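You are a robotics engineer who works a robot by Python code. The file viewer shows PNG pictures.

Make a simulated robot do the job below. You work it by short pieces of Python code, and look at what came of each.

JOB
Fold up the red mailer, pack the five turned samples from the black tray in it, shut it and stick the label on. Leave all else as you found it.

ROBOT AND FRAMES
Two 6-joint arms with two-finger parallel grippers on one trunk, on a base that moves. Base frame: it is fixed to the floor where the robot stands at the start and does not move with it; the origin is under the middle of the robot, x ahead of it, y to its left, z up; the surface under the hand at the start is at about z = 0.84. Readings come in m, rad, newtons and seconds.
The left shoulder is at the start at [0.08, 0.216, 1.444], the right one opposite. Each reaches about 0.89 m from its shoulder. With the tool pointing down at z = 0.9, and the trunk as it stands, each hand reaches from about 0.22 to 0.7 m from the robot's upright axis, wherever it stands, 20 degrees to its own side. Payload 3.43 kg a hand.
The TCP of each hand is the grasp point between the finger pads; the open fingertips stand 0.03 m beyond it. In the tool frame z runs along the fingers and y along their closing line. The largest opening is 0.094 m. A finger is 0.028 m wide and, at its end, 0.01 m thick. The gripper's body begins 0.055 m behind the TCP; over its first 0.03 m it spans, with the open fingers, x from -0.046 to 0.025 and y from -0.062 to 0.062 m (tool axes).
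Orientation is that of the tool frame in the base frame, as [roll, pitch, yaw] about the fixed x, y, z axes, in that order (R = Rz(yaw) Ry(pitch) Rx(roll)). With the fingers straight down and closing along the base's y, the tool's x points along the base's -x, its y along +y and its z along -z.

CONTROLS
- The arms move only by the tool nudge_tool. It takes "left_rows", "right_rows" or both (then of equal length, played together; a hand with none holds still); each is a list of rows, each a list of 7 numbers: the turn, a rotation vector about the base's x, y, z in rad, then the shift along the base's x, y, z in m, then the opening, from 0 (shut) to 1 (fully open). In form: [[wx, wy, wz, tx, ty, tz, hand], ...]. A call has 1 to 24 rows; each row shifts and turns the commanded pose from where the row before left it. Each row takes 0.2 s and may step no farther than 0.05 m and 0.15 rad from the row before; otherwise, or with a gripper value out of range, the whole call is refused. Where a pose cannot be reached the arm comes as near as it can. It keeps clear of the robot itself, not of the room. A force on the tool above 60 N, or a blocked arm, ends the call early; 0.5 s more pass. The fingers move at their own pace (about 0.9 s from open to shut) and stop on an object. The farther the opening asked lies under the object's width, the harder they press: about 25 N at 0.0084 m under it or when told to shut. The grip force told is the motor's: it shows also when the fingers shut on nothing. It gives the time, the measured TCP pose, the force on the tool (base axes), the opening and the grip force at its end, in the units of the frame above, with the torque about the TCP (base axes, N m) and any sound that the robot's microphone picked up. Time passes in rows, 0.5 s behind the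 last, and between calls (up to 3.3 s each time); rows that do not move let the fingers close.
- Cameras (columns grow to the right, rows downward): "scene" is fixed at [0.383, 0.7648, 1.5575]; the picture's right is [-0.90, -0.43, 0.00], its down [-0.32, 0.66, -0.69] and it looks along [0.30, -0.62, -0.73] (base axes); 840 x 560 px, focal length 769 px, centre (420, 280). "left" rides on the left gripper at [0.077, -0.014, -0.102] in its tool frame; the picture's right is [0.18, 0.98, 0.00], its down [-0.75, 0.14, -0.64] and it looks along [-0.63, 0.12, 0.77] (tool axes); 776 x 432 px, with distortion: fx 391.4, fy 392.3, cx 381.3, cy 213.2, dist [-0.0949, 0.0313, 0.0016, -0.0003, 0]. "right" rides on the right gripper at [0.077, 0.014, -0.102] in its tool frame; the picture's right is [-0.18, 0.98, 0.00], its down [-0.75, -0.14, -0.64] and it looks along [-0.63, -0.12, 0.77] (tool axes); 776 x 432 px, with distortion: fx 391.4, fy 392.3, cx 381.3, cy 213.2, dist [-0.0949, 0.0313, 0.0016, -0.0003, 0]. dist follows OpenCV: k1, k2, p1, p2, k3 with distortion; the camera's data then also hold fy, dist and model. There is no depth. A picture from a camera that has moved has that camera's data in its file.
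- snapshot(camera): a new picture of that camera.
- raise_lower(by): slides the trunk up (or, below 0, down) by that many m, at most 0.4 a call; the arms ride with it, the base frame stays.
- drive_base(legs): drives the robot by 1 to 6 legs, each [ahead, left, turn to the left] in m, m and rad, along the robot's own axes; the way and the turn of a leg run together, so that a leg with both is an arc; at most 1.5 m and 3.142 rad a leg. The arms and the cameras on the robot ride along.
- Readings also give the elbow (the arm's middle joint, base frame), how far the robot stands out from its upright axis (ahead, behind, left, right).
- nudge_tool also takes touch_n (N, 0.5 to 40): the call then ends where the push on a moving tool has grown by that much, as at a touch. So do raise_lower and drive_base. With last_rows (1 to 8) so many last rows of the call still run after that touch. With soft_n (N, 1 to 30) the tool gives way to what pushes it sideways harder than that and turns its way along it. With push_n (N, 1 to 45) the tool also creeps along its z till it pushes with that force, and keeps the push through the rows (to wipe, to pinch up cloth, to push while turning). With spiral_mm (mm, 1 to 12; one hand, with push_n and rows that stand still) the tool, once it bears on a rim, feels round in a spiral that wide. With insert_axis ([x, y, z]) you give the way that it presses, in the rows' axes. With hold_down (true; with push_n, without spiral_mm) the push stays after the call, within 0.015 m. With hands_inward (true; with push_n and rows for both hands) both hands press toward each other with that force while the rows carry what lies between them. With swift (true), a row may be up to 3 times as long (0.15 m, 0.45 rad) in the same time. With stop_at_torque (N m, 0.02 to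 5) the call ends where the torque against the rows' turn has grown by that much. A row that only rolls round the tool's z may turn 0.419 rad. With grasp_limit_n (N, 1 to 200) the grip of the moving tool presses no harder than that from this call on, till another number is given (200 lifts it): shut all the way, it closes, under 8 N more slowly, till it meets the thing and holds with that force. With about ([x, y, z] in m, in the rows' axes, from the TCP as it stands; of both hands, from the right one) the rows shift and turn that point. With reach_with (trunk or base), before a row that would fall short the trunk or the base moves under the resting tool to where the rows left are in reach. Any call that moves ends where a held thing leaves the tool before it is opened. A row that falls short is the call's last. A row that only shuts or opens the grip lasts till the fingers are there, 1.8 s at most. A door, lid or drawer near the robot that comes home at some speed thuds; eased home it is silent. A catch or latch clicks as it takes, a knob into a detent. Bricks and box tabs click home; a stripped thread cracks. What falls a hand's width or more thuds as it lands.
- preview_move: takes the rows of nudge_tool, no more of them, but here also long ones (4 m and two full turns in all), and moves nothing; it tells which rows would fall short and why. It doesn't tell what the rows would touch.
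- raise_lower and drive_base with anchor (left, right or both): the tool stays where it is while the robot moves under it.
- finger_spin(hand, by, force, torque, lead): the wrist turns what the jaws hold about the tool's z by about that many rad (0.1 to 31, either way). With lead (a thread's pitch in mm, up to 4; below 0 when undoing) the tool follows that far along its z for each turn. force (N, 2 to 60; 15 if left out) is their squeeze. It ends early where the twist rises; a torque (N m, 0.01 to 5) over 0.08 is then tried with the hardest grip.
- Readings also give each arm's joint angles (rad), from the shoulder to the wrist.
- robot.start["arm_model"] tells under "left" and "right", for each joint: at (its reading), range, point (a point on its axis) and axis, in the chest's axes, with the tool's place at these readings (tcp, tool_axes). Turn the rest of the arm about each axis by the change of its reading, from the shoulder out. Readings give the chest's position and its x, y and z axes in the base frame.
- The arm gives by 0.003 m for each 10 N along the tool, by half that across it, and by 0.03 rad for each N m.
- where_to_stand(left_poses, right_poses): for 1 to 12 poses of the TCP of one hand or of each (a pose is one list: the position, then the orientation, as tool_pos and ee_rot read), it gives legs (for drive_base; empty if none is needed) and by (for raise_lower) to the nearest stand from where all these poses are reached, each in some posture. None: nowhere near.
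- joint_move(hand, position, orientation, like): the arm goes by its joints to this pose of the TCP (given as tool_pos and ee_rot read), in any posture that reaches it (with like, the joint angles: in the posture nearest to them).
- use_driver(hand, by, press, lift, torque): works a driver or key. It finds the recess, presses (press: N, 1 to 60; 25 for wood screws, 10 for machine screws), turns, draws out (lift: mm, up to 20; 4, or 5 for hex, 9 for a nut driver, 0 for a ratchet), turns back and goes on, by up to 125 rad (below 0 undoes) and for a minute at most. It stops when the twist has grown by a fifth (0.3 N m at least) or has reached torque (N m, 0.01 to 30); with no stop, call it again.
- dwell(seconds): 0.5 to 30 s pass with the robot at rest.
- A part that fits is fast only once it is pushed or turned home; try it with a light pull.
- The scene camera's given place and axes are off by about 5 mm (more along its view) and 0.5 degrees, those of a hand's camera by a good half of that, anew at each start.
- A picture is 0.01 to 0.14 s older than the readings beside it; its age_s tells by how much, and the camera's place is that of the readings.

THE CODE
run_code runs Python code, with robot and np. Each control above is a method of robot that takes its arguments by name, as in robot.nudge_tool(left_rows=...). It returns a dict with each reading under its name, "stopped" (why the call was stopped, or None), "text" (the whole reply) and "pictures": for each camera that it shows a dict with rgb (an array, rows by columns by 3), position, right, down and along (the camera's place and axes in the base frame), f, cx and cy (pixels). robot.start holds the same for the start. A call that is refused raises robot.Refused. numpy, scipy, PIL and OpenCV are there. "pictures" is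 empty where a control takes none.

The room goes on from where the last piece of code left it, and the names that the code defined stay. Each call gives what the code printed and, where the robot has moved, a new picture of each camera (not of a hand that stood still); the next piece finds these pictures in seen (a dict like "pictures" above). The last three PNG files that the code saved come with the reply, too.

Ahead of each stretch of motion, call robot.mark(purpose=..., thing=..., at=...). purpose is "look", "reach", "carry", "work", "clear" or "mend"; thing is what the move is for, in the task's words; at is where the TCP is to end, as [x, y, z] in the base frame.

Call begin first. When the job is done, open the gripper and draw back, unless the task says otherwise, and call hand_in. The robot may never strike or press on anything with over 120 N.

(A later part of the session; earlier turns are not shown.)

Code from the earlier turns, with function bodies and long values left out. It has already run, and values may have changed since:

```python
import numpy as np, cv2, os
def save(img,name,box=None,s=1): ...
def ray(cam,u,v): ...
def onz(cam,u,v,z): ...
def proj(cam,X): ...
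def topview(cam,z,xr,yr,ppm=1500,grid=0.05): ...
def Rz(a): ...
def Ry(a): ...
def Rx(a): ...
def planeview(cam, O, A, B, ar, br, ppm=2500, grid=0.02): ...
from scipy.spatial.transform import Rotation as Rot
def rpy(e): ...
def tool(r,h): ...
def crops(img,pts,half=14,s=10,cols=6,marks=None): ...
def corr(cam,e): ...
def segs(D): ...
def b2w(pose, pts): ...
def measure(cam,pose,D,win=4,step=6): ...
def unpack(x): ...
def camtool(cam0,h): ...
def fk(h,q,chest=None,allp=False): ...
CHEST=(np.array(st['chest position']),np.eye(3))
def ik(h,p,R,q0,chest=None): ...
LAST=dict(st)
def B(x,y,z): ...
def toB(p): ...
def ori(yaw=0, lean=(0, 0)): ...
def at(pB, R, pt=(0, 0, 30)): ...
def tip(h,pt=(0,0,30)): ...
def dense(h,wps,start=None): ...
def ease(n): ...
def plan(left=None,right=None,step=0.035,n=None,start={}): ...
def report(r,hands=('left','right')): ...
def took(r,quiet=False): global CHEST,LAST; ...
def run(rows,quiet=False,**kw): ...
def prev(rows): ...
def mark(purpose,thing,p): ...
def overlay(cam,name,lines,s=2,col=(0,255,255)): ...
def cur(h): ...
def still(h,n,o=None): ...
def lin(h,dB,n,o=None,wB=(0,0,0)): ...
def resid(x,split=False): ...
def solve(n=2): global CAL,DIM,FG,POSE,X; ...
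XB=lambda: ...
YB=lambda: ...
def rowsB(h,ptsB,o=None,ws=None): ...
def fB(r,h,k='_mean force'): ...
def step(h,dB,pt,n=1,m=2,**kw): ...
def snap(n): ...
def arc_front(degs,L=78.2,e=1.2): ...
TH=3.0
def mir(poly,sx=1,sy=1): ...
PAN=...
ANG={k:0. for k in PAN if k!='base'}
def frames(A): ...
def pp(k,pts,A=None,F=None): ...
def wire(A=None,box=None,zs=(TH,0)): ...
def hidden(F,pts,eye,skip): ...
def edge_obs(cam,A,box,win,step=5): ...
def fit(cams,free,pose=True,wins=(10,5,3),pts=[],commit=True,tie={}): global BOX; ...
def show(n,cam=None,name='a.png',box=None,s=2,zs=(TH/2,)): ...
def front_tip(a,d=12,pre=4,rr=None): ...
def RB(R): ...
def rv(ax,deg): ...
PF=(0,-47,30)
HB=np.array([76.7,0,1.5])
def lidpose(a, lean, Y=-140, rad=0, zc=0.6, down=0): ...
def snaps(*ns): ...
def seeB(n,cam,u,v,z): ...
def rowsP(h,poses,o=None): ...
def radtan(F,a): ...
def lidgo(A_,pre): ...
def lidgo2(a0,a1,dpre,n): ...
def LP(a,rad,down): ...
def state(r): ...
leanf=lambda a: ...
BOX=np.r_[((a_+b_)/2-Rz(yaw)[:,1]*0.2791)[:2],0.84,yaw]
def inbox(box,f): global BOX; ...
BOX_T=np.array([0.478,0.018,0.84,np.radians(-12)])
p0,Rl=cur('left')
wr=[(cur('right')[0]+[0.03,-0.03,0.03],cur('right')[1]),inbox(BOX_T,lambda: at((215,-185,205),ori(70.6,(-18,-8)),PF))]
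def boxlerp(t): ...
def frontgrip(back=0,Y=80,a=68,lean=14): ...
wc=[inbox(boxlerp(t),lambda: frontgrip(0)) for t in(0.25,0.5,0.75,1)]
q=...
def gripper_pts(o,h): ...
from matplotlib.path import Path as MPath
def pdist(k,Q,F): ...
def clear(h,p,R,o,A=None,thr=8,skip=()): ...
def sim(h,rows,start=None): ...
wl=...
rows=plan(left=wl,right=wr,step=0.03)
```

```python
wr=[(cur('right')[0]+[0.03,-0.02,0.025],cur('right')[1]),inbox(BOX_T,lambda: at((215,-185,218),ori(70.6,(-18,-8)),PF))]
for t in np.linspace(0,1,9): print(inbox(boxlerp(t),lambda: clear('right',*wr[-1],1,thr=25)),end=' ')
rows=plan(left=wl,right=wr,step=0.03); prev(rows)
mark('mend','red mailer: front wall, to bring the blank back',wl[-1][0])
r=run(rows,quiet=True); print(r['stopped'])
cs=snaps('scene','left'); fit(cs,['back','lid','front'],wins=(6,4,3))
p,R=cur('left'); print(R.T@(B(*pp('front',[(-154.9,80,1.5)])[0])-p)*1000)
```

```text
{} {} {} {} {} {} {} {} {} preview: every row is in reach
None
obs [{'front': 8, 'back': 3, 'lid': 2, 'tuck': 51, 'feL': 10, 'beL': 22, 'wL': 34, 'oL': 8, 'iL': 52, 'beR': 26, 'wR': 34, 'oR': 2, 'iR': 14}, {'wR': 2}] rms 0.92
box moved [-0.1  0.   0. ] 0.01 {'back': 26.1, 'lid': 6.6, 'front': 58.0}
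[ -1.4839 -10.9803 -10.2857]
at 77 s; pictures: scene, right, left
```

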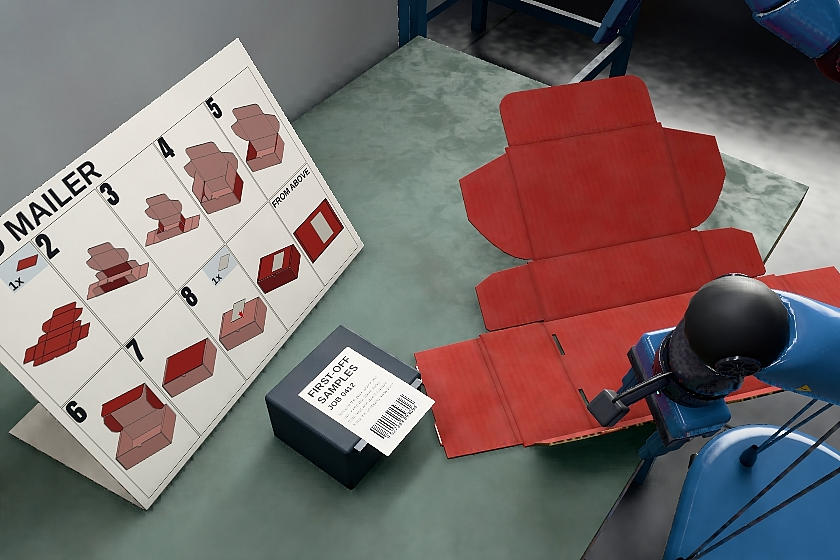

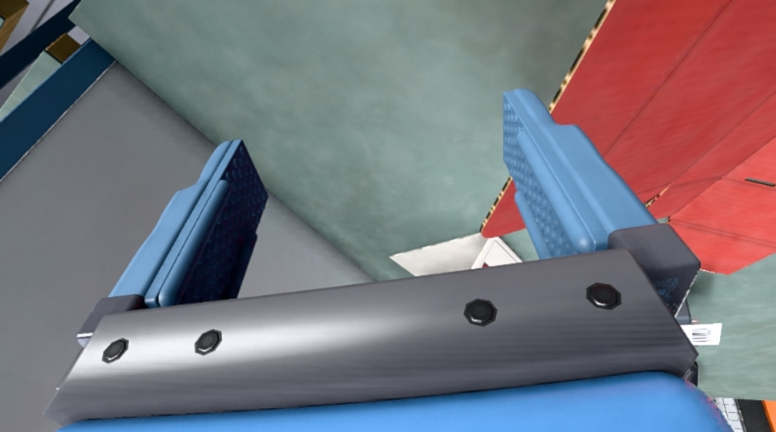

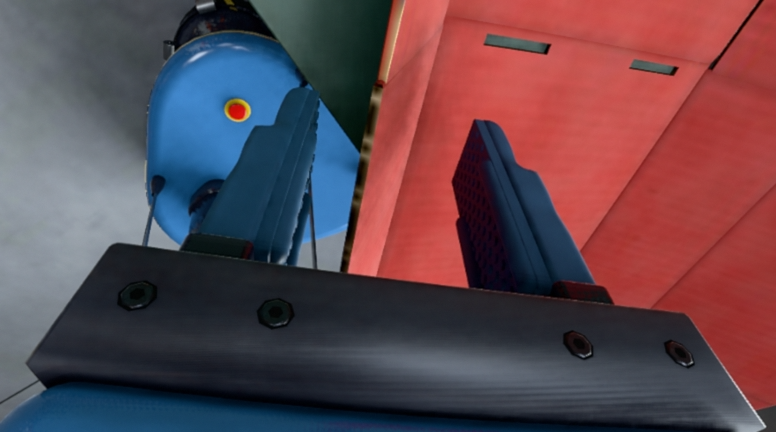

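```python
p,R=cur('left'); t=toB(p); z=RB(R)[:,2]; xh=t[0]+(t[2]-1.5)*z[0]/-z[2]; print(t,xh)
dx=-76.7-xh
mark('mend','red mailer: bring the blank back',inbox(BOX_T,lambda: B(t[0]+dx,t[1],t[2])))
r=run(rowsB('left',[(0,0,0),(dx*.25,0,0),(dx*.6,0,0),(dx,0,0),(dx,0,0),(dx,0,0),(dx,0,0)],o=0.0),grasp_limit_n=15)
p,R=cur('left'); t=toB(p); Rb=RB(R)
if 0.0003<r['left_opening']<0.008:
    wc=[inbox(boxlerp(s),lambda: (B(*t),Rz(BOX[3])@Rb)) for s in(0.25,0.5,0.75,1)]
    rows=plan(left=wc,step=0.022); prev(rows); r=run(rows)
    BOX=BOX_T.copy(); ANG['front']=76
    cs=snaps('scene','right'); fit(cs,['back','lid','front','wR'],wins=(10,6,4,3)); show('scene',cs[0][1],box=(300,0,800,440),s=3)
```

```text
[-104.9297   81.4891   60.5524] -90.08160370915276
stopped: None | clock 78.8
left tipB [-84.2  81.1  32.1] zB [ 0.242 -0.001 -0.97 ] yB [0.97  0.001 0.242] F_B [ 0.2 -0.7  0.3] T_B [-0.03  0.01 -0.06] open 0.016 grip 1.0
right tipB [407.  -31.3 206.8] zB [ 0.165  0.291 -0.943] yB [-0.931 -0.271 -0.246] F_B [ 1.2 -0.3 -1.2] T_B [-0.01  0.02 -0.02] open 0.0937 grip 0.1
  > left_mean force: [-0.22, 0.19, -0.16]
  > right_mean force: [0.18, -0.16, 0.17]
  > left joints allow a turn about the tool's z of: [0.175, -5.585]
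at 79 s; pictures: scene, left
```

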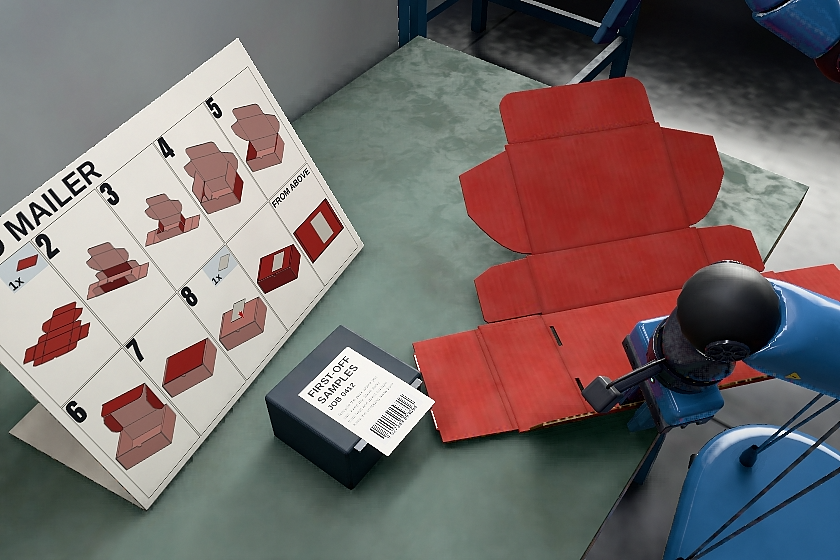

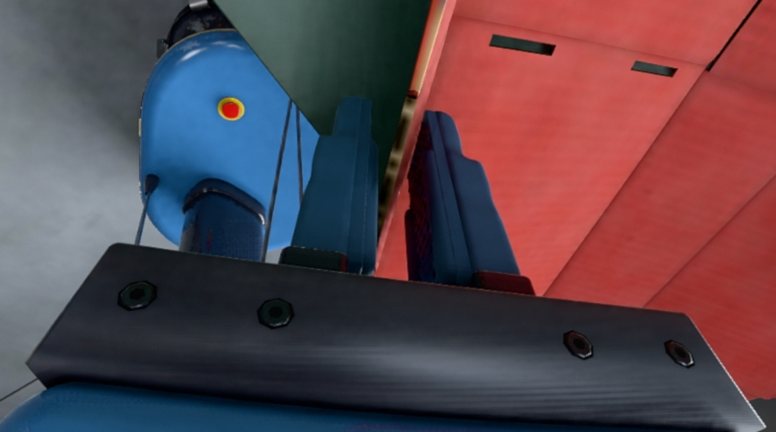

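```python
r=run(still('left',1,0.0))
cs=snaps('scene'); ANG['front']=76; fit(cs,['back','lid'],wins=(10,6,4,3))
p,R=cur('left'); t=toB(p); Rb=RB(R); print(t)
if 0.0003<r['left_opening']<0.008:
    wc=[inbox(boxlerp(s),lambda: (B(*t),Rz(BOX[3])@Rb)) for s in(0.25,0.5,0.75,1)]
    mark('mend','red mailer: bring the blank back',wc[-1][0])
    rows=plan(left=wc,step=0.022); prev(rows); r=run(rows)
    BOX=BOX_T.copy()
    cs=snaps('scene','right'); fit(cs,['back','lid','front','wR'],wins=(10,6,4,3)); show('scene',cs[0][1],box=(300,0,800,440),s=3)
```

```text
stopped: None | clock 79.4
left tipB [-84.4  81.2  31.6] zB [ 0.246 -0.002 -0.969] yB [ 0.969 -0.     0.246] F_B [0.8 0.2 0. ] T_B [ 0.   -0.11 -0.03] open 0.0071 grip 19.9
right tipB [407.1 -31.3 206.7] zB [ 0.165  0.291 -0.943] yB [-0.931 -0.271 -0.246] F_B [ 0.4 -0.9 -0.5] T_B [0.   0.04 0.03] open 0.0937 grip 0.0
  > left_mean force: [0.22, -0.38, 0.3]
  > right_mean force: [0.23, 0.45, -0.05]
  > left joints allow a turn about the tool's z of: [0.175, -5.585]
obs [{'base': 14, 'front': 15, 'back': 1, 'lid': 2, 'tuck': 51, 'feL': 2, 'beL': 22, 'wL': 34, 'oL': 4, 'iL': 50, 'beR': 23, 'wR': 34, 'iR': 14}] rms 1.2
box moved [0.9 1.3 0. ] -0.08 {'back': 22.4, 'lid': 8.7}
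[-92.8276  79.8596  60.6434]
preview: every row is in reach
stopped: None | clock 82.1
left tipB [53.4  9.9 32. ] zB [ 0.193  0.148 -0.97 ] yB [0.77  0.59  0.243] F_B [0.  0.6 0.5] T_B [ 0.05 -0.07  0.06] open 0.007 grip 20.5
right tipB [406.2 -31.8 206.8] zB [ 0.164  0.291 -0.943] yB [-0.93  -0.272 -0.246] F_B [0.6 0.1 0.1] T_B [-0.04  0.    0.02] open 0.0937 grip 0.0
  > left joints allow a turn about the tool's z of: [1.396, -4.363]
obs [{'lid': 2, 'tuck': 59, 'beL': 21, 'wL': 33, 'oL': 4, 'iL': 55, 'beR': 22, 'wR': 33, 'oR': 2, 'iR': 32}, {'lid': 1, 'tuck': 34, 'iL': 15, 'beR': 1, 'wR': 23}] rms 0.68
box moved [0.3 0.7 0. ] 0.25 {'back': 23.5, 'lid': 8.0, 'front': 76.0, 'wR': 3.0}
at 82 s; pictures: scene, left, a.png
```

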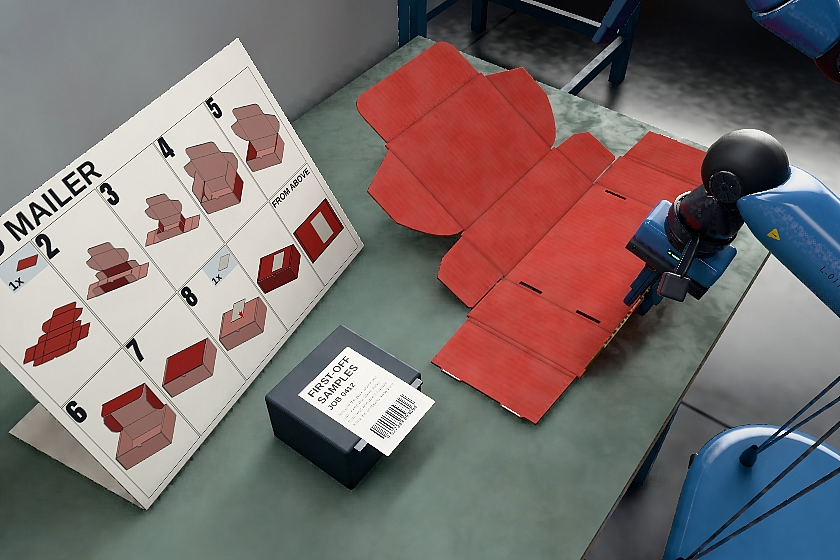

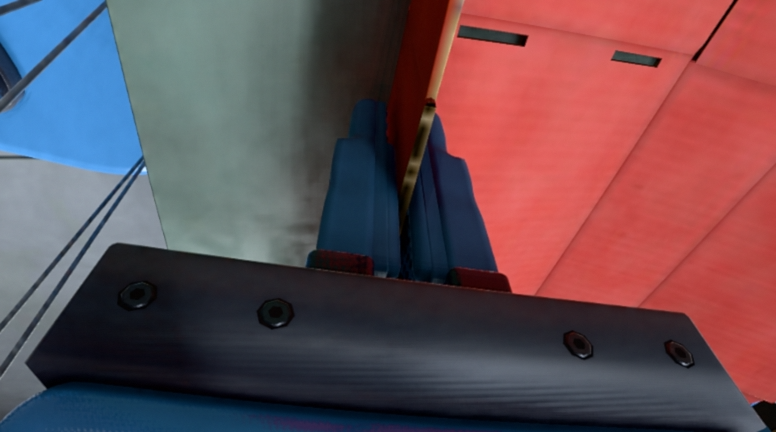

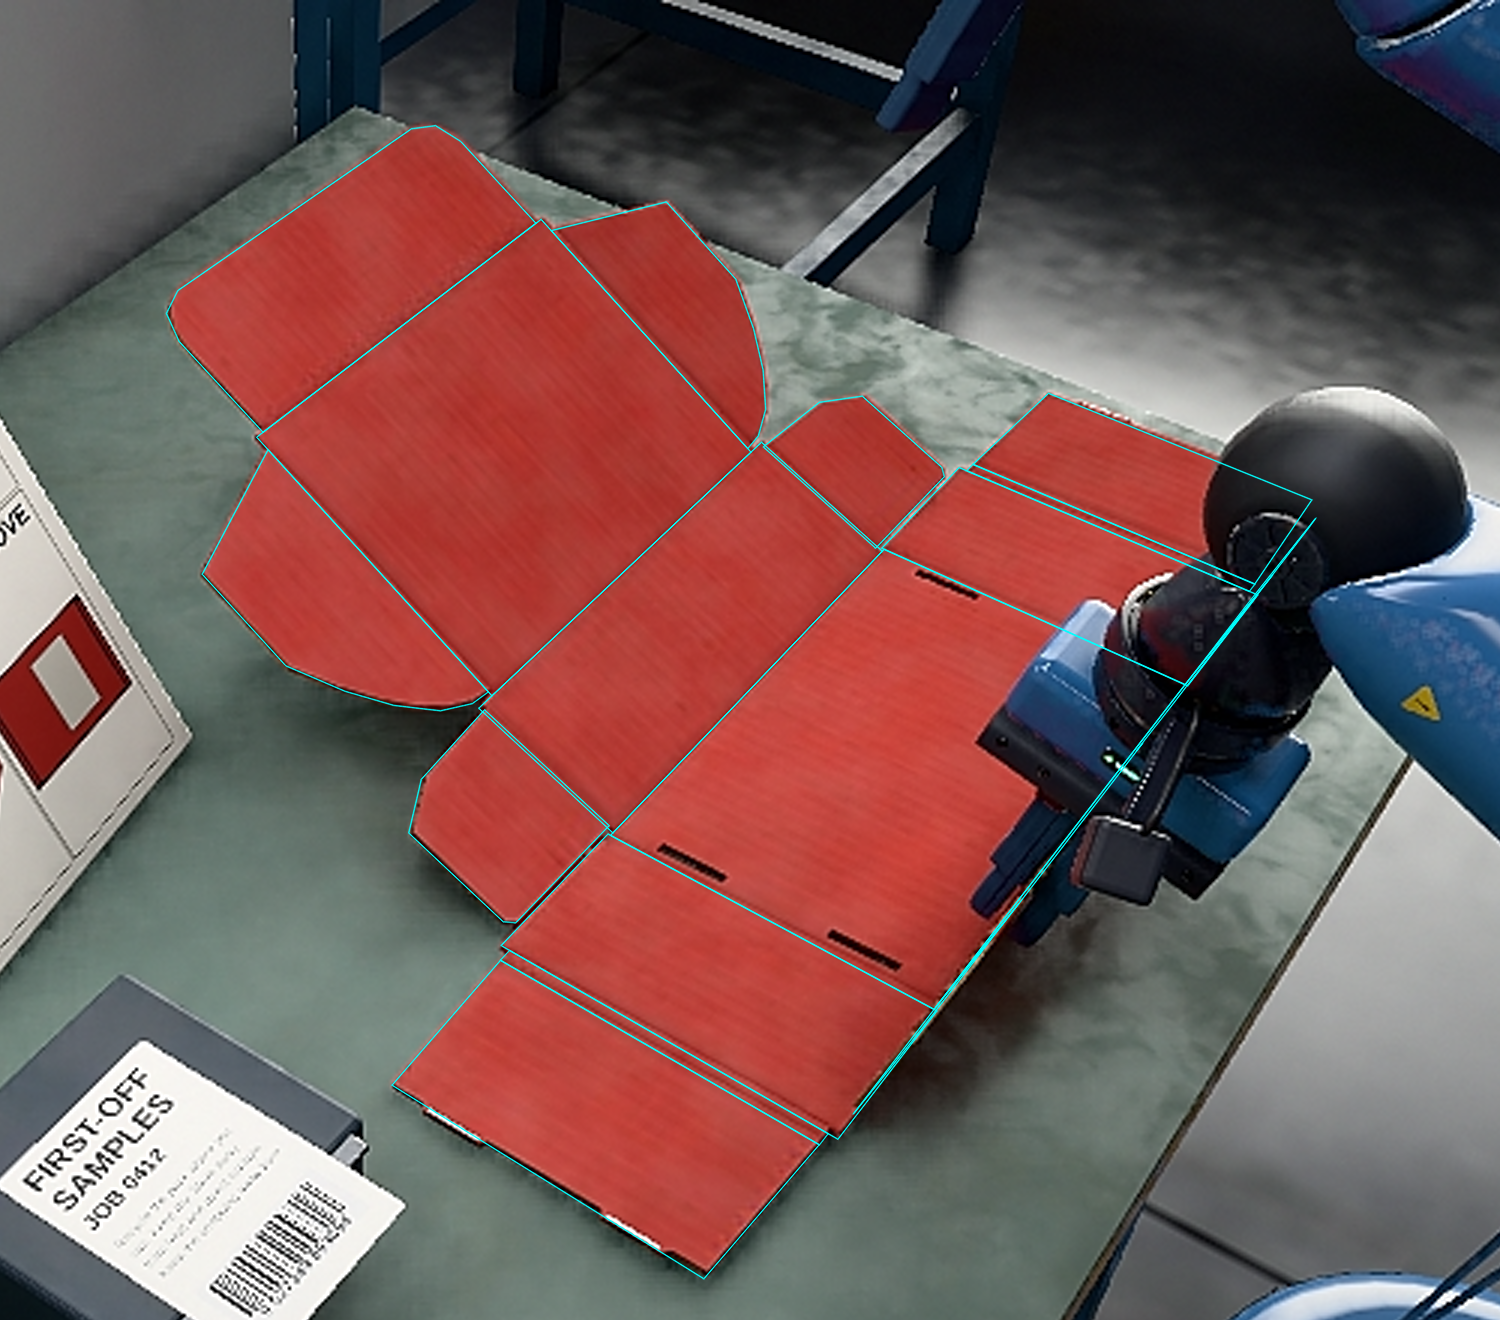

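```python
mark('clear','red mailer: front wall',cur('left')[0]-0.014*XB()+[0,0,0.055])
r=run(rowsB('left',[(0,0,0),(-2,0,-0.5),(-6,0,-1),(-11,0,-1),(-14,0,0),(-14,0,0)],o=[0,0.13,0.25,0.42,0.65,0.65]),quiet=True,grasp_limit_n=200)
print(r['left_opening'])
r=took(robot.raise_lower(by=0.058))
ANG['front']=58
cs=snaps('scene','right','left'); fit(cs,['back','lid','front','wR'],wins=(10,6,4,3))
e=pp('wR',[(282.8,-147,0)])[0]; d=e-HB; print(e,np.degrees(np.arctan2(d[2],d[0])),np.hypot(d[0],d[2]),CHEST[0])
```

```text
0.0613
stopped: None | clock 84.6
left tipB [-98.4  78.   88.4] zB [ 0.246  0.001 -0.969] yB [ 0.969 -0.001  0.246] F_B [-0.6  0.6  0.3] T_B [ 0.03 -0.    0.02] open 0.0613 grip 0.0
right tipB [ 171.  -170.1  264.8] zB [ 0.309  0.13  -0.942] yB [-0.902  0.353 -0.247] F_B [-0.2 -0.4  0. ] T_B [-0.01 -0.01 -0.06] open 0.0937 grip 0.1
obs [{'front': 16, 'lid': 2, 'tuck': 59, 'feL': 17, 'beL': 22, 'wL': 33, 'oL': 4, 'iL': 55, 'beR': 22, 'wR': 33, 'oR': 2, 'iR': 33}, {'lid': 2, 'tuck': 59, 'wL': 13, 'iL': 25, 'wR': 13}, {'base': 3, 'front': 6, 'lid': 2, 'beL': 3, 'wL': 1, 'oL': 5, 'wR': 1}] rms 0.61
box moved [-1.2  1.1  0. ] 0.09 {'back': 27.0, 'lid': 6.2, 'front': 60.3, 'wR': 2.2}
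[ 253.4038 -147.0277  107.0262] 30.845338662467345 205.81552308457353 [ 0.001  -0.0005  1.4435]
at 85 s; pictures: scene, right, left
```

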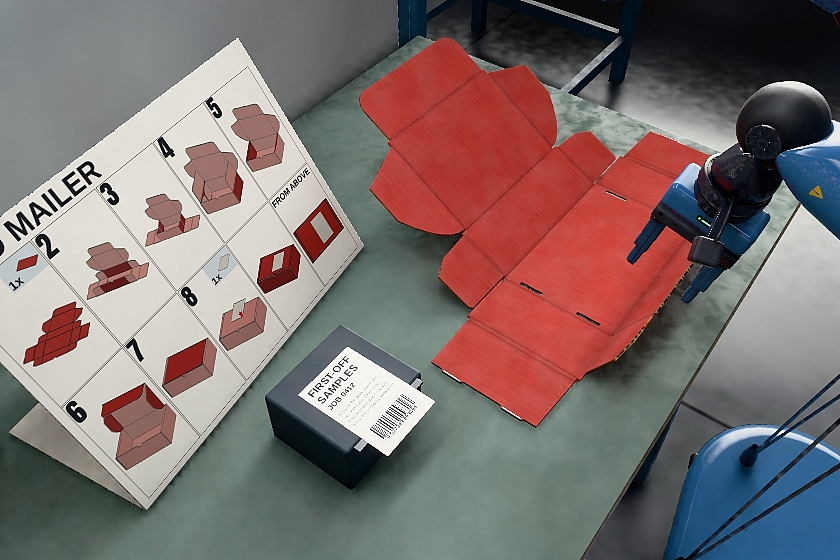

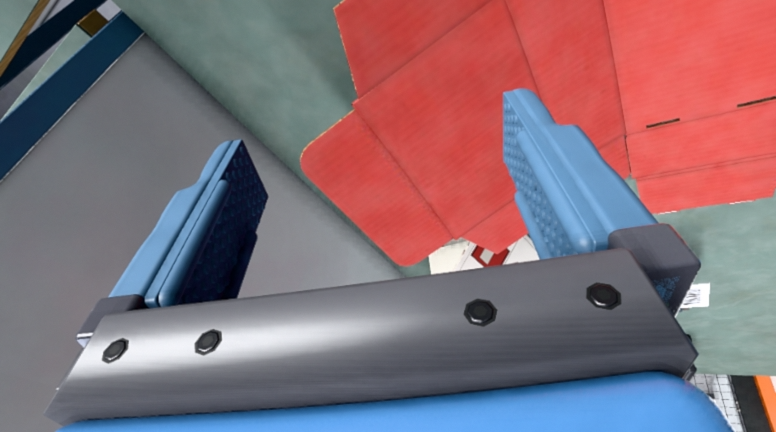

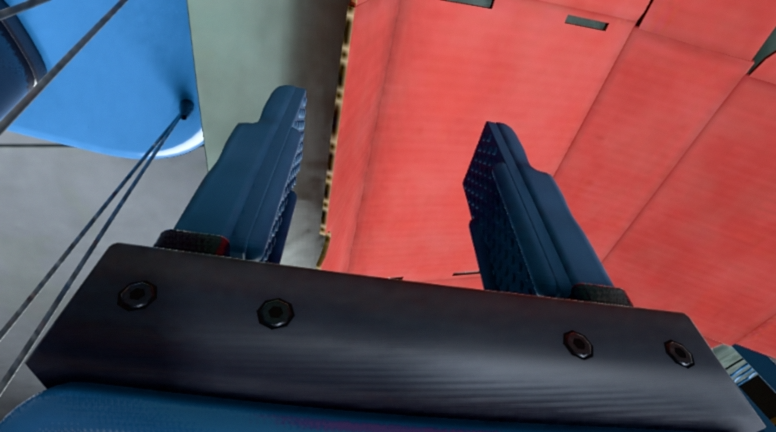

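```python
def onface(k,A,xy,R,corners,side=0,gap=0):
    # put the nearest of the tool's corners on the panel's outer (side=0) or inner (1) face, their middle over flat point xy
    F=frames(A); Rk,tk=F[k]; n=Rk[:,2]*(1 if side else -1); Pn=Rk@np.array([*xy,TH*side])+tk
    C=np.array(corners,float)@RB(R).T; c=C.mean(0); d=((C-c)@n).min()
    return B(*(Pn+n*(gap-d)-c)),R
FARC=[(x,y,30) for x in(-14,14) for y in(-47,-57)]
def AA(**k): a=dict(ANG); a.update(k); return a
K2=[(100,18,5,(258,-145),85,(-21,-13)),(115,17,5,(252,-146),112,(-15,-6)),(130,15,6,(236,-143),142,(-7,0)),(143,12,7,(214,-137),160,(-2,1)),(153,9,8,(205,-134),165,(0,2)),(160,7,10,(203,-133),165,(0,2)),(165,5,12,(203,-133),165,(0,2))]
W2=[onface('wR',AA(back=a,lid=d,wR=w),xy,ori(yw,ln),FARC) for a,d,w,xy,yw,ln in K2]
leanf=lambda a: float(np.interp(a,[0,30,45,62,75,90,100,120],[-3,2,6,13,17,21,22,20]))
W1=[LP(31,5,16),LP(31.5,0,16),LP(40,0,15),LP(52,0,15),LP(65,0,15),LP(78,0,17),LP(90,0,21),LP(99,0,24)]
q=LAST['right_joint angles']
for i,(p,R) in enumerate(W1+W2):
    q,e=ik('right',p,R,q); 
    c=''
    if i>=len(W1):
        a,d,w=K2[i-len(W1)][:3]; c=clear('right',p,R,1,AA(back=a,lid=d,wR=w,front=np.interp(a,[152,166],[60,32])))
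    print(toB(p).round(),q.round(2),round(e*1000,1),c)
wl=[(*at((-70,170,82),ori(-90,(-8,0))),0.85),(*at((-15,236,35),ori(-90)),1),(*at((-5,241,9),ori(-90)),1)]
wr=[LP(40,22,0),LP(33,8,10),W1[0]]
rows=plan(left=wl,right=wr,step=0.035); prev(rows)
for h in('left','right'): print([clear(h,*x) for x in sim(h,rows)])
```

```text
[ 212. -137.  122.] [-0.05  0.61  0.    1.06  0.14 -1.57 -1.01] 0.0 
[ 207. -136.  121.] [-0.06  0.59  0.    1.09  0.14 -1.58 -1.01] 0.0 
[ 189. -137.  145.] [-0.06  0.51  0.    1.31  0.16 -1.66 -1.02] 0.0 
[ 157. -139.  172.] [-0.06  0.38  0.    1.58  0.17 -1.72 -1.03] 0.0 
[ 116. -141.  192.] [-0.08  0.25  0.    1.83  0.18 -1.74 -1.05] 0.0 
[  72. -143.  201.] [-0.1   0.11  0.    2.02  0.18 -1.73 -1.08] 0.0 
[  31. -144.  200.] [-0.13 -0.02  0.    2.16  0.18 -1.67 -1.11] 0.0 
[   0. -145.  194.] [-0.15 -0.12  0.    2.24  0.18 -1.64 -1.15] 0.0 
[ -41. -146.  181.] [-0.29 -0.2   0.    2.29  0.03 -1.66 -0.99] 0.0 {'finger-1/wR': -0.0}
[ -70. -169.  164.] [-0.31 -0.23  0.    2.3  -0.04 -1.78 -1.46] 0.0 {'finger-1/wR': 0.0}
[ -71. -185.  140.] [-0.27 -0.18  0.    2.19 -0.06 -1.91 -2.02] 0.0 {'finger-1/wR': 0.0}
[ -56. -186.  108.] [-0.23 -0.12  0.    2.03 -0.03 -1.89 -2.37] 0.0 {'finger-1/wR': 0.0}
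[ -53. -184.   87.] [-0.23 -0.1   0.    1.95 -0.03 -1.87 -2.45] 0.0 {'finger-1/wR': 0.0}
[ -57. -183.   72.] [-0.24 -0.11  0.    1.91 -0.03 -1.82 -2.44] 0.0 {'finger-1/wR': 0.0}
[ -60. -183.   62.] [-0.25 -0.12  0.    1.89 -0.03 -1.79 -2.44] 0.0 {'finger-1/wR': 0.0}
preview: every row is in reach
[{}, {}, {}, {}, {}, {}, {}, {}, {'finger+1/iL': 6.0, 'finger-1/iL': 6.0}]
[{}, {}, {}, {}, {}, {}, {}, {'finger-1/wR': 3.8}, {'finger-1/wR': 4.2}]
at 85 s; pictures: scene
```

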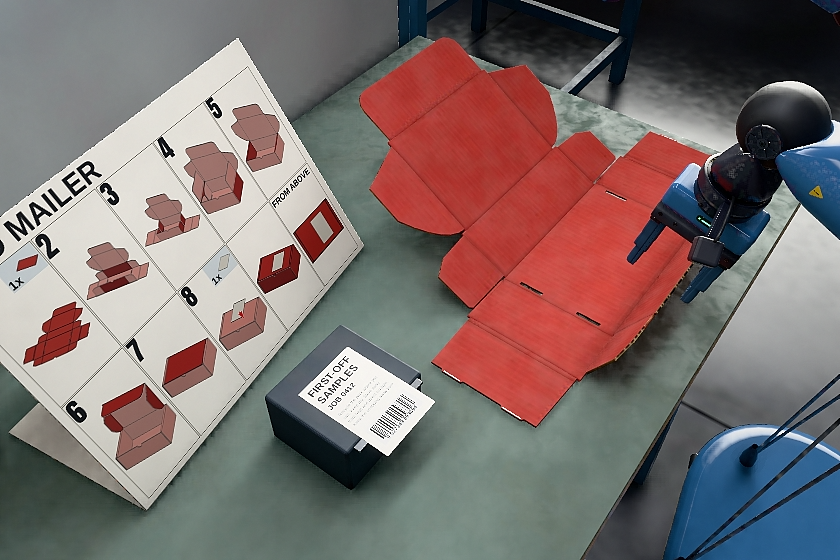

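```python
mark('reach','red mailer: left side panel and right wing',wr[-1][0])
r=run(rows,quiet=True); print(r['stopped'])
mark('work','red mailer: hold the left side panel down',at((-5,241,3),ori(-90))[0])
r=run(still('left',5),push_n=25,hold_down=True)
cs=snaps('scene','right','left'); fit(cs,['back','lid','front','wR'],wins=(6,4,3))
e=pp('wR',[(282.8,-147,0)])[0]; p,R=cur('right'); print(e, R.T@(B(*e)-p)*1000)
```

```text
None
stopped: None | clock 87.9
left tipB [ -4.2 242.5   2.6] zB [ 0.001  0.    -1.   ] yB [ 1.    -0.001  0.001] F_B [-1.9 -0.4 23.8] T_B [-0.02  0.2  -0.02] open 0.0933 grip 0.1
right tipB [ 210.8 -134.3   93.1] zB [ 0.062  0.162 -0.985] yB [-0.956  0.294 -0.012] F_B [0. 0. 0.] T_B [ 0.03 -0.    0.02] open 0.0937 grip 0.0
  > left_mean force: [-0.61, 0.13, 11.87]
  > left_still pressing with: 25
  > right_mean force: [0.15, 0.15, 0.08]
  > left joints allow a turn about the tool's z of: [1.047, -4.887]
obs [{'front': 11, 'back': 1, 'lid': 11, 'tuck': 59, 'feL': 7, 'beL': 19, 'wL': 33, 'oL': 3, 'iL': 52, 'feR': 18, 'beR': 22, 'wR': 21, 'oR': 8, 'iR': 54}, {'lid': 1, 'iL': 14, 'beR': 3, 'wR': 27}, {'iL': 27}] rms 1.0
box moved [-0.1 -0.3  0. ] -0.11 {'back': 26.4, 'lid': 6.8, 'front': 60.2, 'wR': 1.6}
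[ 253.9844 -147.0263  105.9618] [ -1.8545 -45.1145  17.7579]
at 88 s; pictures: scene, right, left
```

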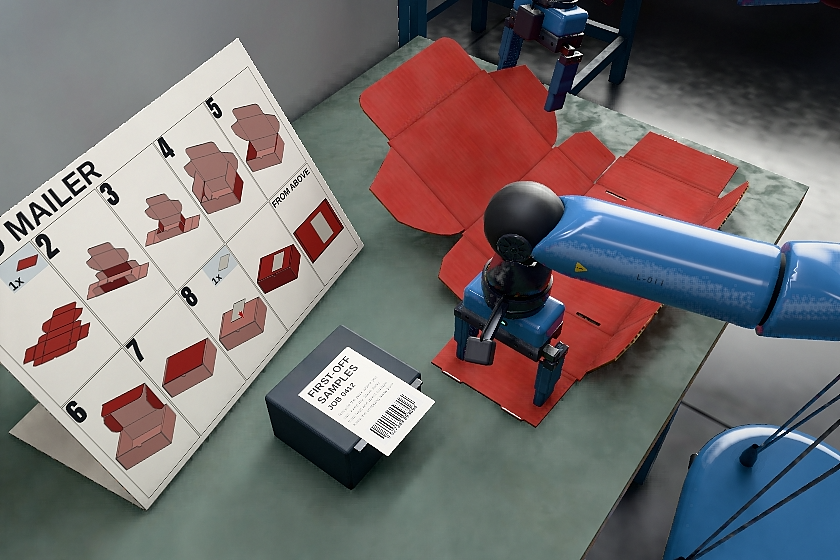

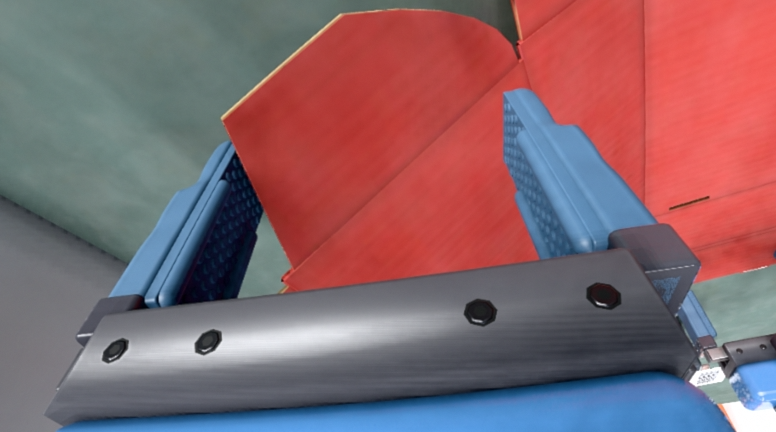

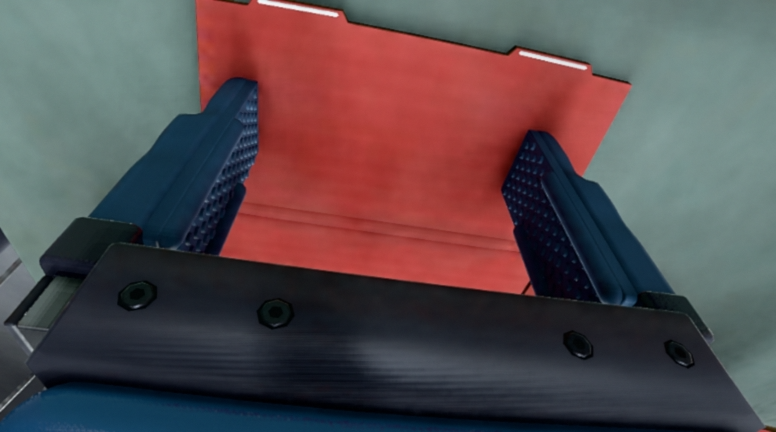

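```python
W1=[LP(31.5,0,14.5),LP(40,0,14.5),LP(52,0,14.5),LP(65,0,15),LP(78,0,17),LP(90,0,21),LP(99,0,24)]
W2=[onface('wR',AA(back=a,lid=d,wR=w),xy,ori(yw,ln),FARC) for a,d,w,xy,yw,ln in K2]
rows=plan(right=W1+W2[:3],n=24); prev(rows)
mark('work','red mailer: back wall',W2[2][0])
r=run(rows)
ANG.update(back=130,lid=15,wR=6); cs=snaps('scene','right','left'); fit(cs,['back','lid','front','wR'],wins=(8,6,4,3))
show('scene',cs[0][1],box=(400,0,840,440),s=3)
```

```text
preview: every row is in reach
stopped: None | clock 93.7
left tipB [ -4.7 242.9   2.5] zB [ 0.     0.002 -1.   ] yB [1.    0.001 0.   ] F_B [-4.   1.  25.2] T_B [0.01 0.16 0.02] open 0.0933 grip 0.1
right tipB [ -64.8 -182.2  110.5] zB [ 0.125  0.002 -0.992] yB [-0.611 -0.788 -0.079] F_B [ 1.1 -0.1  1.1] T_B [ 0.04 -0.05 -0.04] open 0.0937 grip 0.0
  > left_still pressing with: 25
  > right joints allow a turn about the tool's z of: [4.887, -0.873]
obs [{'base': 5, 'back': 9, 'tuck': 45, 'feL': 9, 'oL': 3, 'iL': 51, 'beR': 20, 'wR': 21, 'oR': 16, 'iR': 24}, {'base': 45, 'front': 8, 'back': 47, 'beL': 22, 'wL': 5, 'oL': 15, 'iL': 15, 'feR': 23, 'oR': 2, 'iR': 6}, {'oL': 1, 'iL': 27}] rms 0.97
box moved [-0.6 -0.2  0. ] -0.02 {'back': 129.2, 'lid': 16.0, 'front': 60.3, 'wR': 2.9}
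at 94 s; pictures: scene, right, a.png
```

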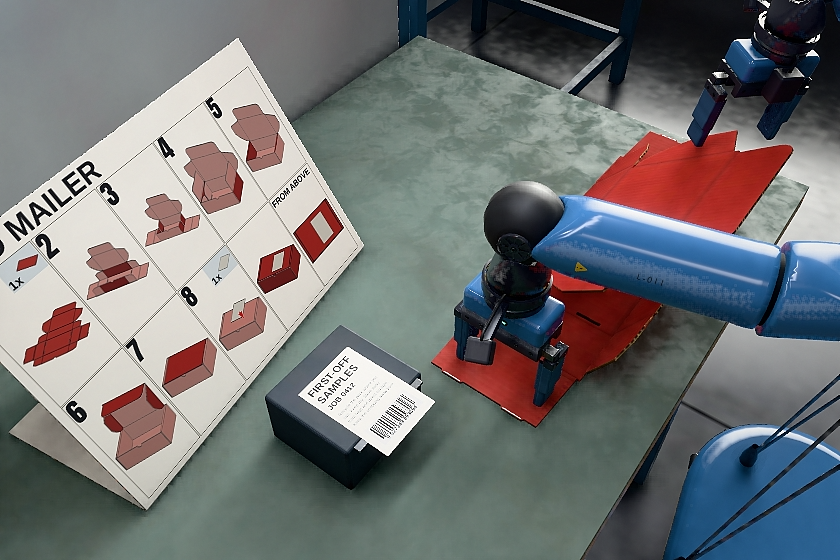

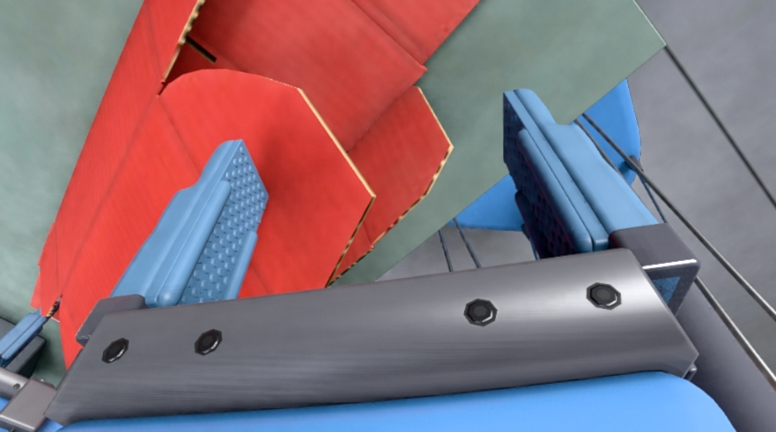

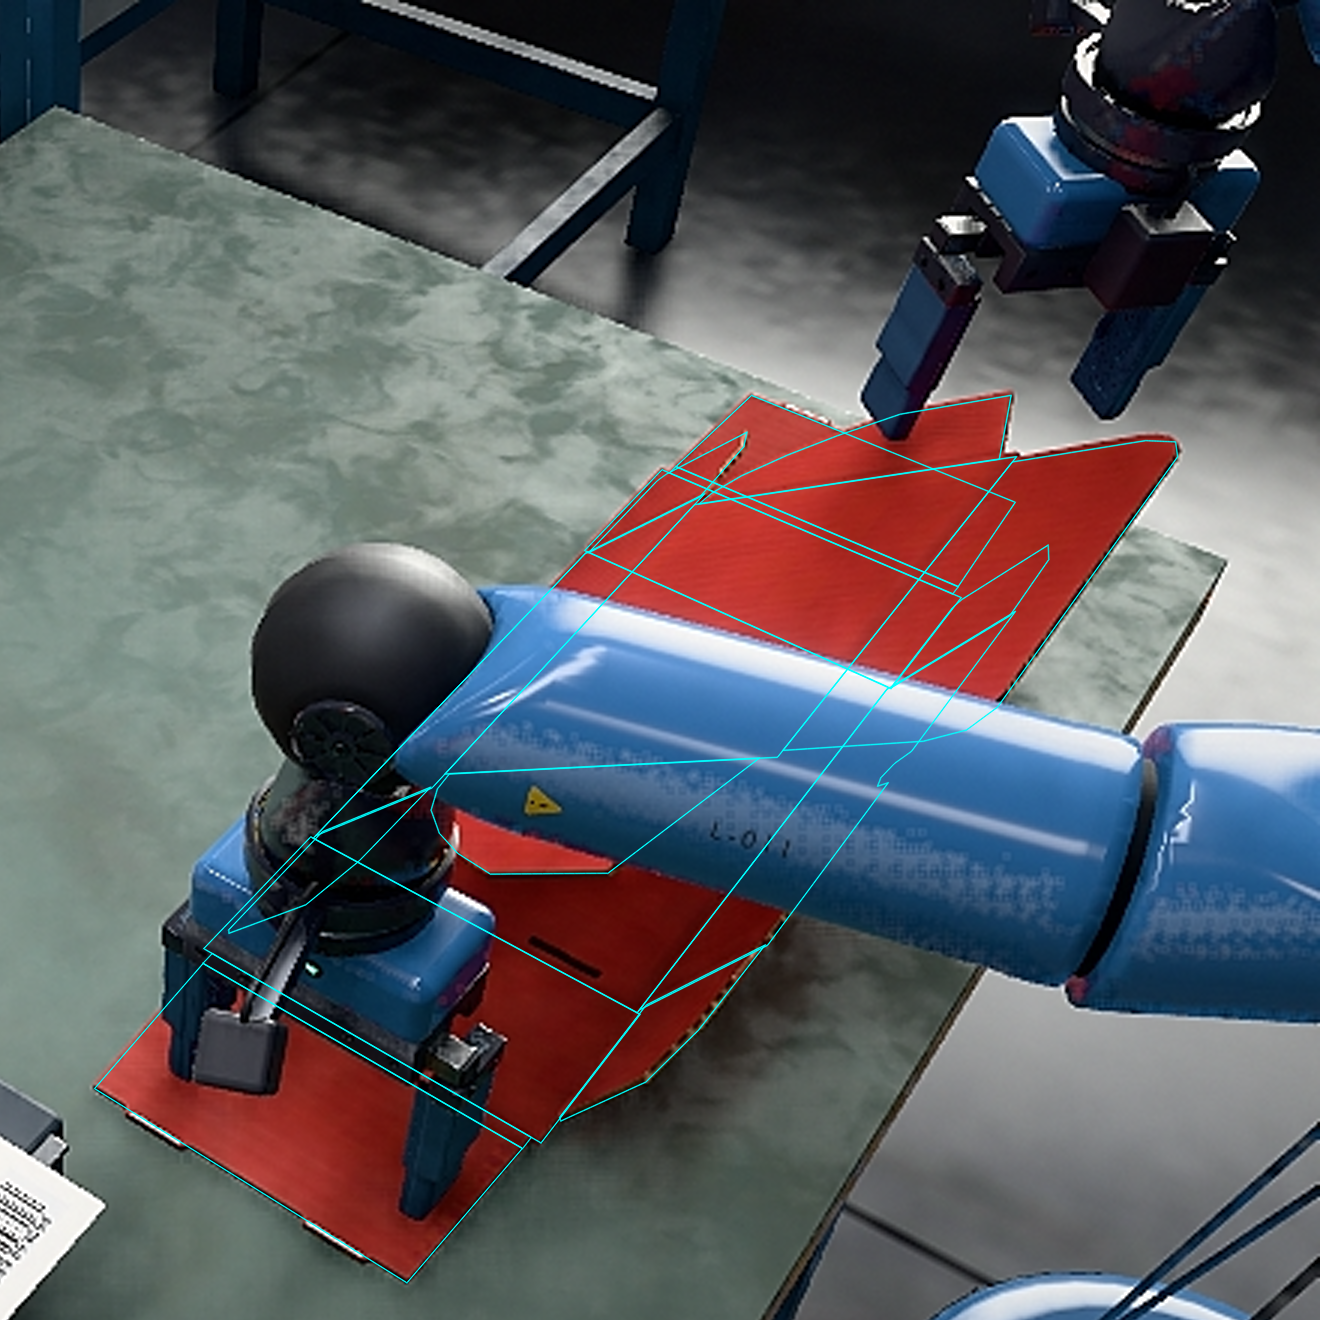

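```python
K3=[(142,13,4,(214,-137),158,(-2,1)),(153,9,5,(198,-130),165,(0,2)),(160,5,6,(192,-127),166,(0,2)),(165,3,7,(191,-126),166,(0,2))]
W3=[onface('wR',AA(back=a,lid=d,wR=w),xy,ori(yw,ln),FARC) for a,d,w,xy,yw,ln in K3]
rows=plan(right=W3,n=9); rows['right_rows']+=still('right',2)['right_rows']; prev(rows)
mark('work','red mailer: back wall',W3[-1][0])
r=run(rows)
ANG.update(back=164,lid=3,wR=6,front=38); cs=snaps('scene','right'); fit(cs,['back','lid','front','wR'],wins=(5,4,3),pose=False)
show('scene',cs[0][1],box=(400,100,840,440),s=3); show('right',cs[1][1],name='b.png')
```

```text
preview: every row is in reach
stopped: None | clock 96.2
left tipB [ -3.5 243.1   2.5] zB [ 0.001  0.005 -1.   ] yB [1.    0.003 0.001] F_B [-1.3  2.7 23.9] T_B [0.06 0.22 0.05] open 0.0934 grip 0.1
right tipB [ -46.5 -179.    38.7] zB [ 0.005 -0.02  -1.   ] yB [-0.23  -0.973  0.018] F_B [-5.2 -9.4 16.9] T_B [ 0.55 -0.16  0.35] open 0.0917 grip 0.0
  > left_mean force: [0.75, 3.12, 24.54]
  > left_still pressing with: 25
  > right_mean force: [-6.16, -8.6, 18.2]
  > right joints allow a turn about the tool's z of: [5.411, -0.524]
obs [{'base': 5, 'back': 5, 'tuck': 1, 'feL': 12, 'oL': 2, 'iL': 51, 'feR': 10, 'beR': 6, 'oR': 15, 'iR': 41}, {'lid': 2, 'feR': 11, 'oR': 1, 'iR': 14}] rms 1.71
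box moved [0. 0. 0.] 0.0 {'back': 163.7, 'lid': 0.7, 'front': 22.0, 'wR': 6.0}
at 97 s; pictures: scene, right, a.png, b.png
```

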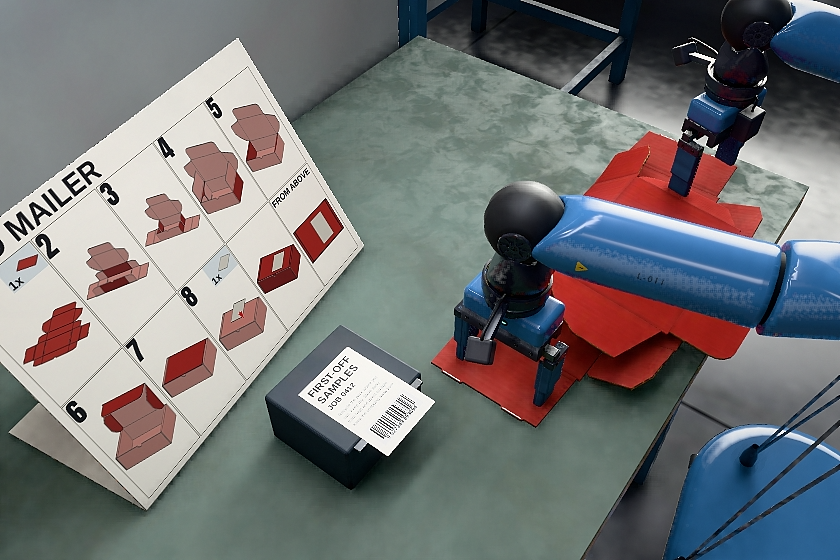

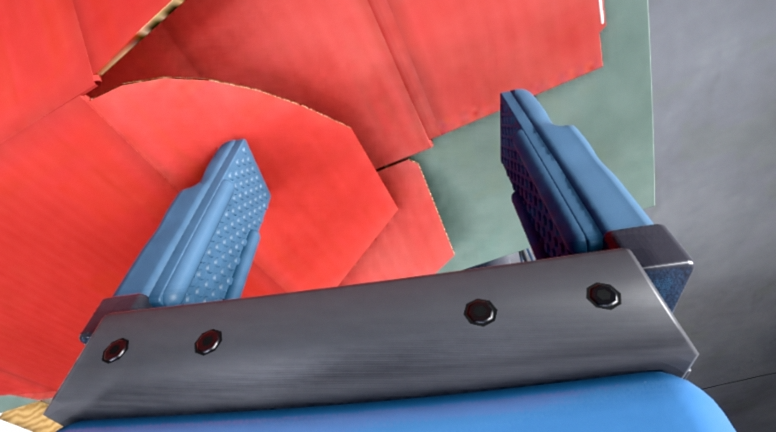

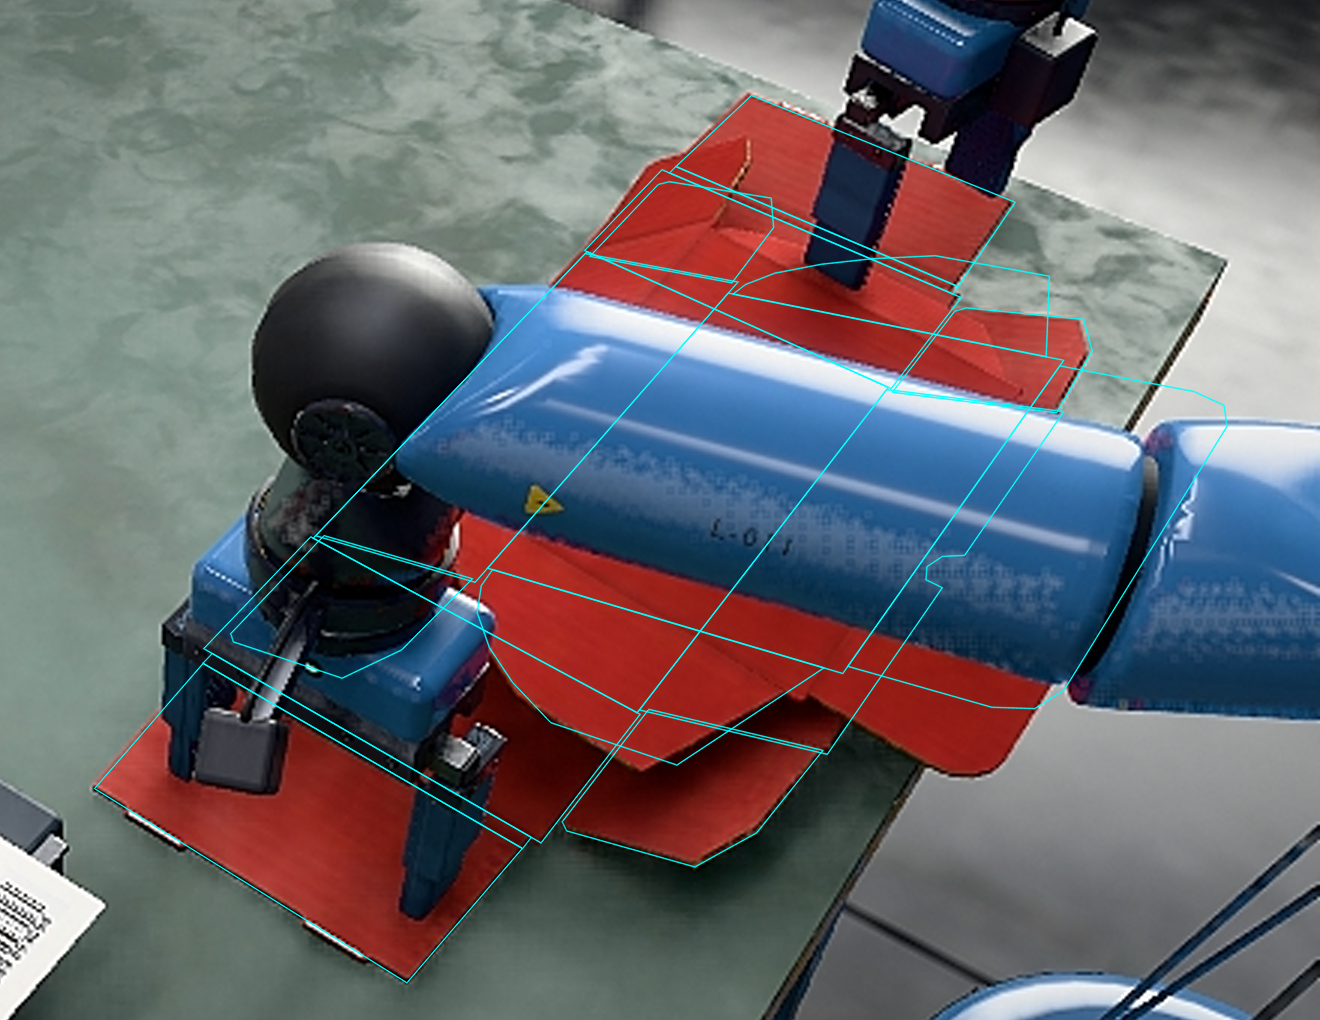

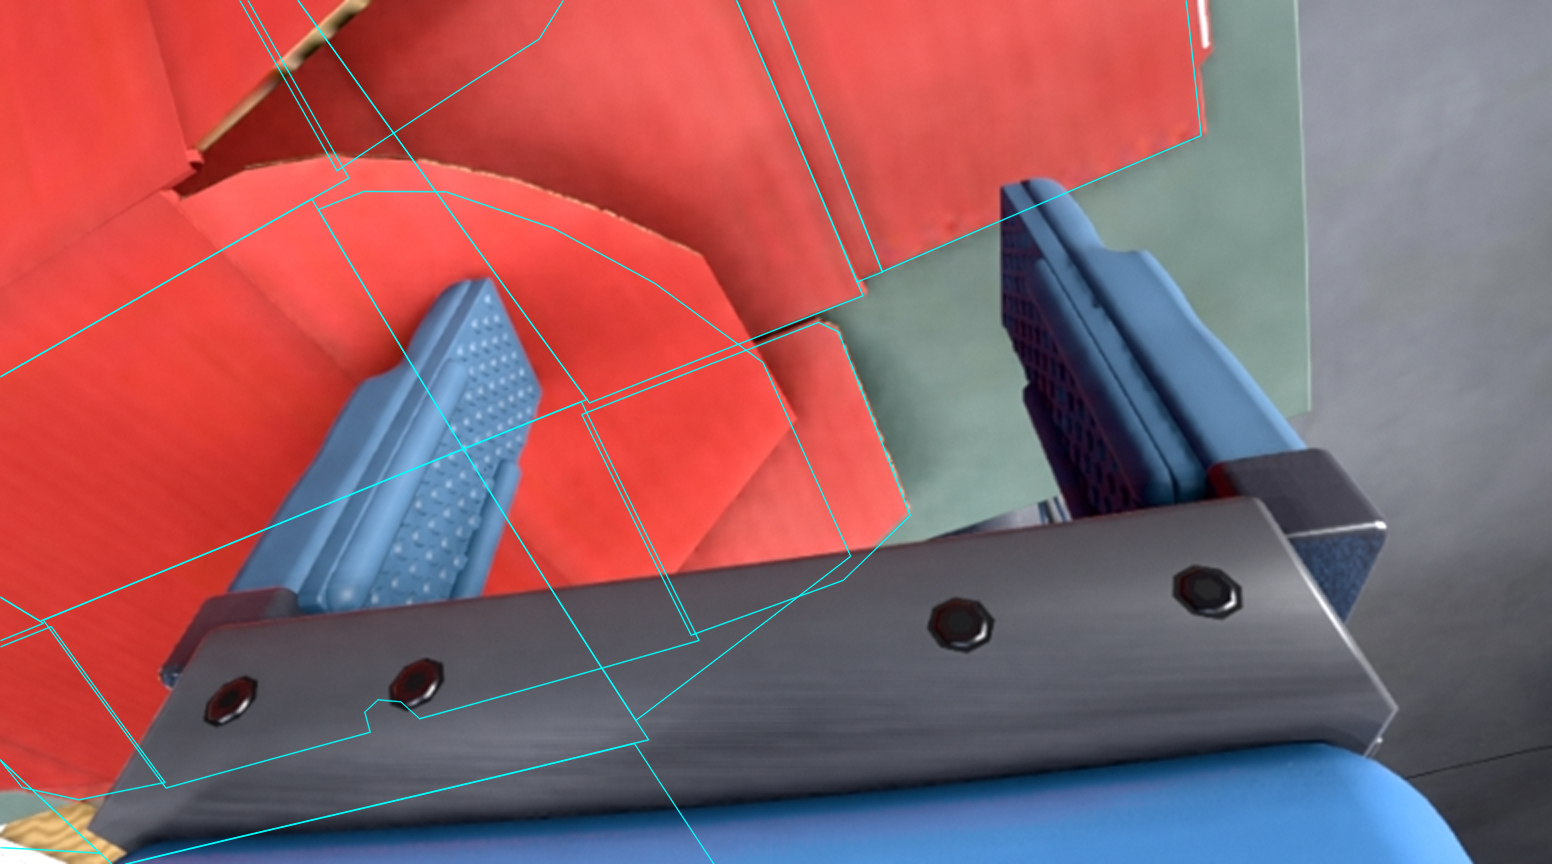

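```python
ANG.update(back=137,lid=42,wR=15,front=22)
pts=[(1,'back',(154.7,-116.2,0),np.array([99,79.])),(1,'lid',(154.7,-106.5,0),np.array([83,96.])),(1,'wR',(222,-174.8,0),np.array([351,127.])),(1,'wR',(273,-174.8,0),np.array([397,208.])),(0,'wL',(273,174.8,0),np.array([613.7,356.5])),(0,'beR',(137,-187.3,0),np.array([648.5,147.]))]
fit(cs,['back','lid','front','wR','tuck'],wins=(0,3,3),pose=False,pts=pts)
show('scene',cs[0][1],box=(400,100,840,440),s=3); show('right',cs[1][1],name='b.png')
print(tip('right',PF))
```

```text
obs [{'base': 5, 'back': 6, 'tuck': 19, 'feL': 12, 'oL': 2, 'iL': 51, 'feR': 25, 'beR': 9, 'wR': 1, 'oR': 15, 'iR': 44}, {'feL': 3, 'wL': 3, 'feR': 11, 'oR': 1, 'iR': 14}] rms 1.85
box moved [0. 0. 0.] 0.0 {'back': 139.7, 'lid': 45.4, 'front': 22.0, 'wR': 26.0, 'tuck': -1.4}
[ -35.7327 -133.3068   37.8836]
at 97 s; pictures: a.png, b.png
```

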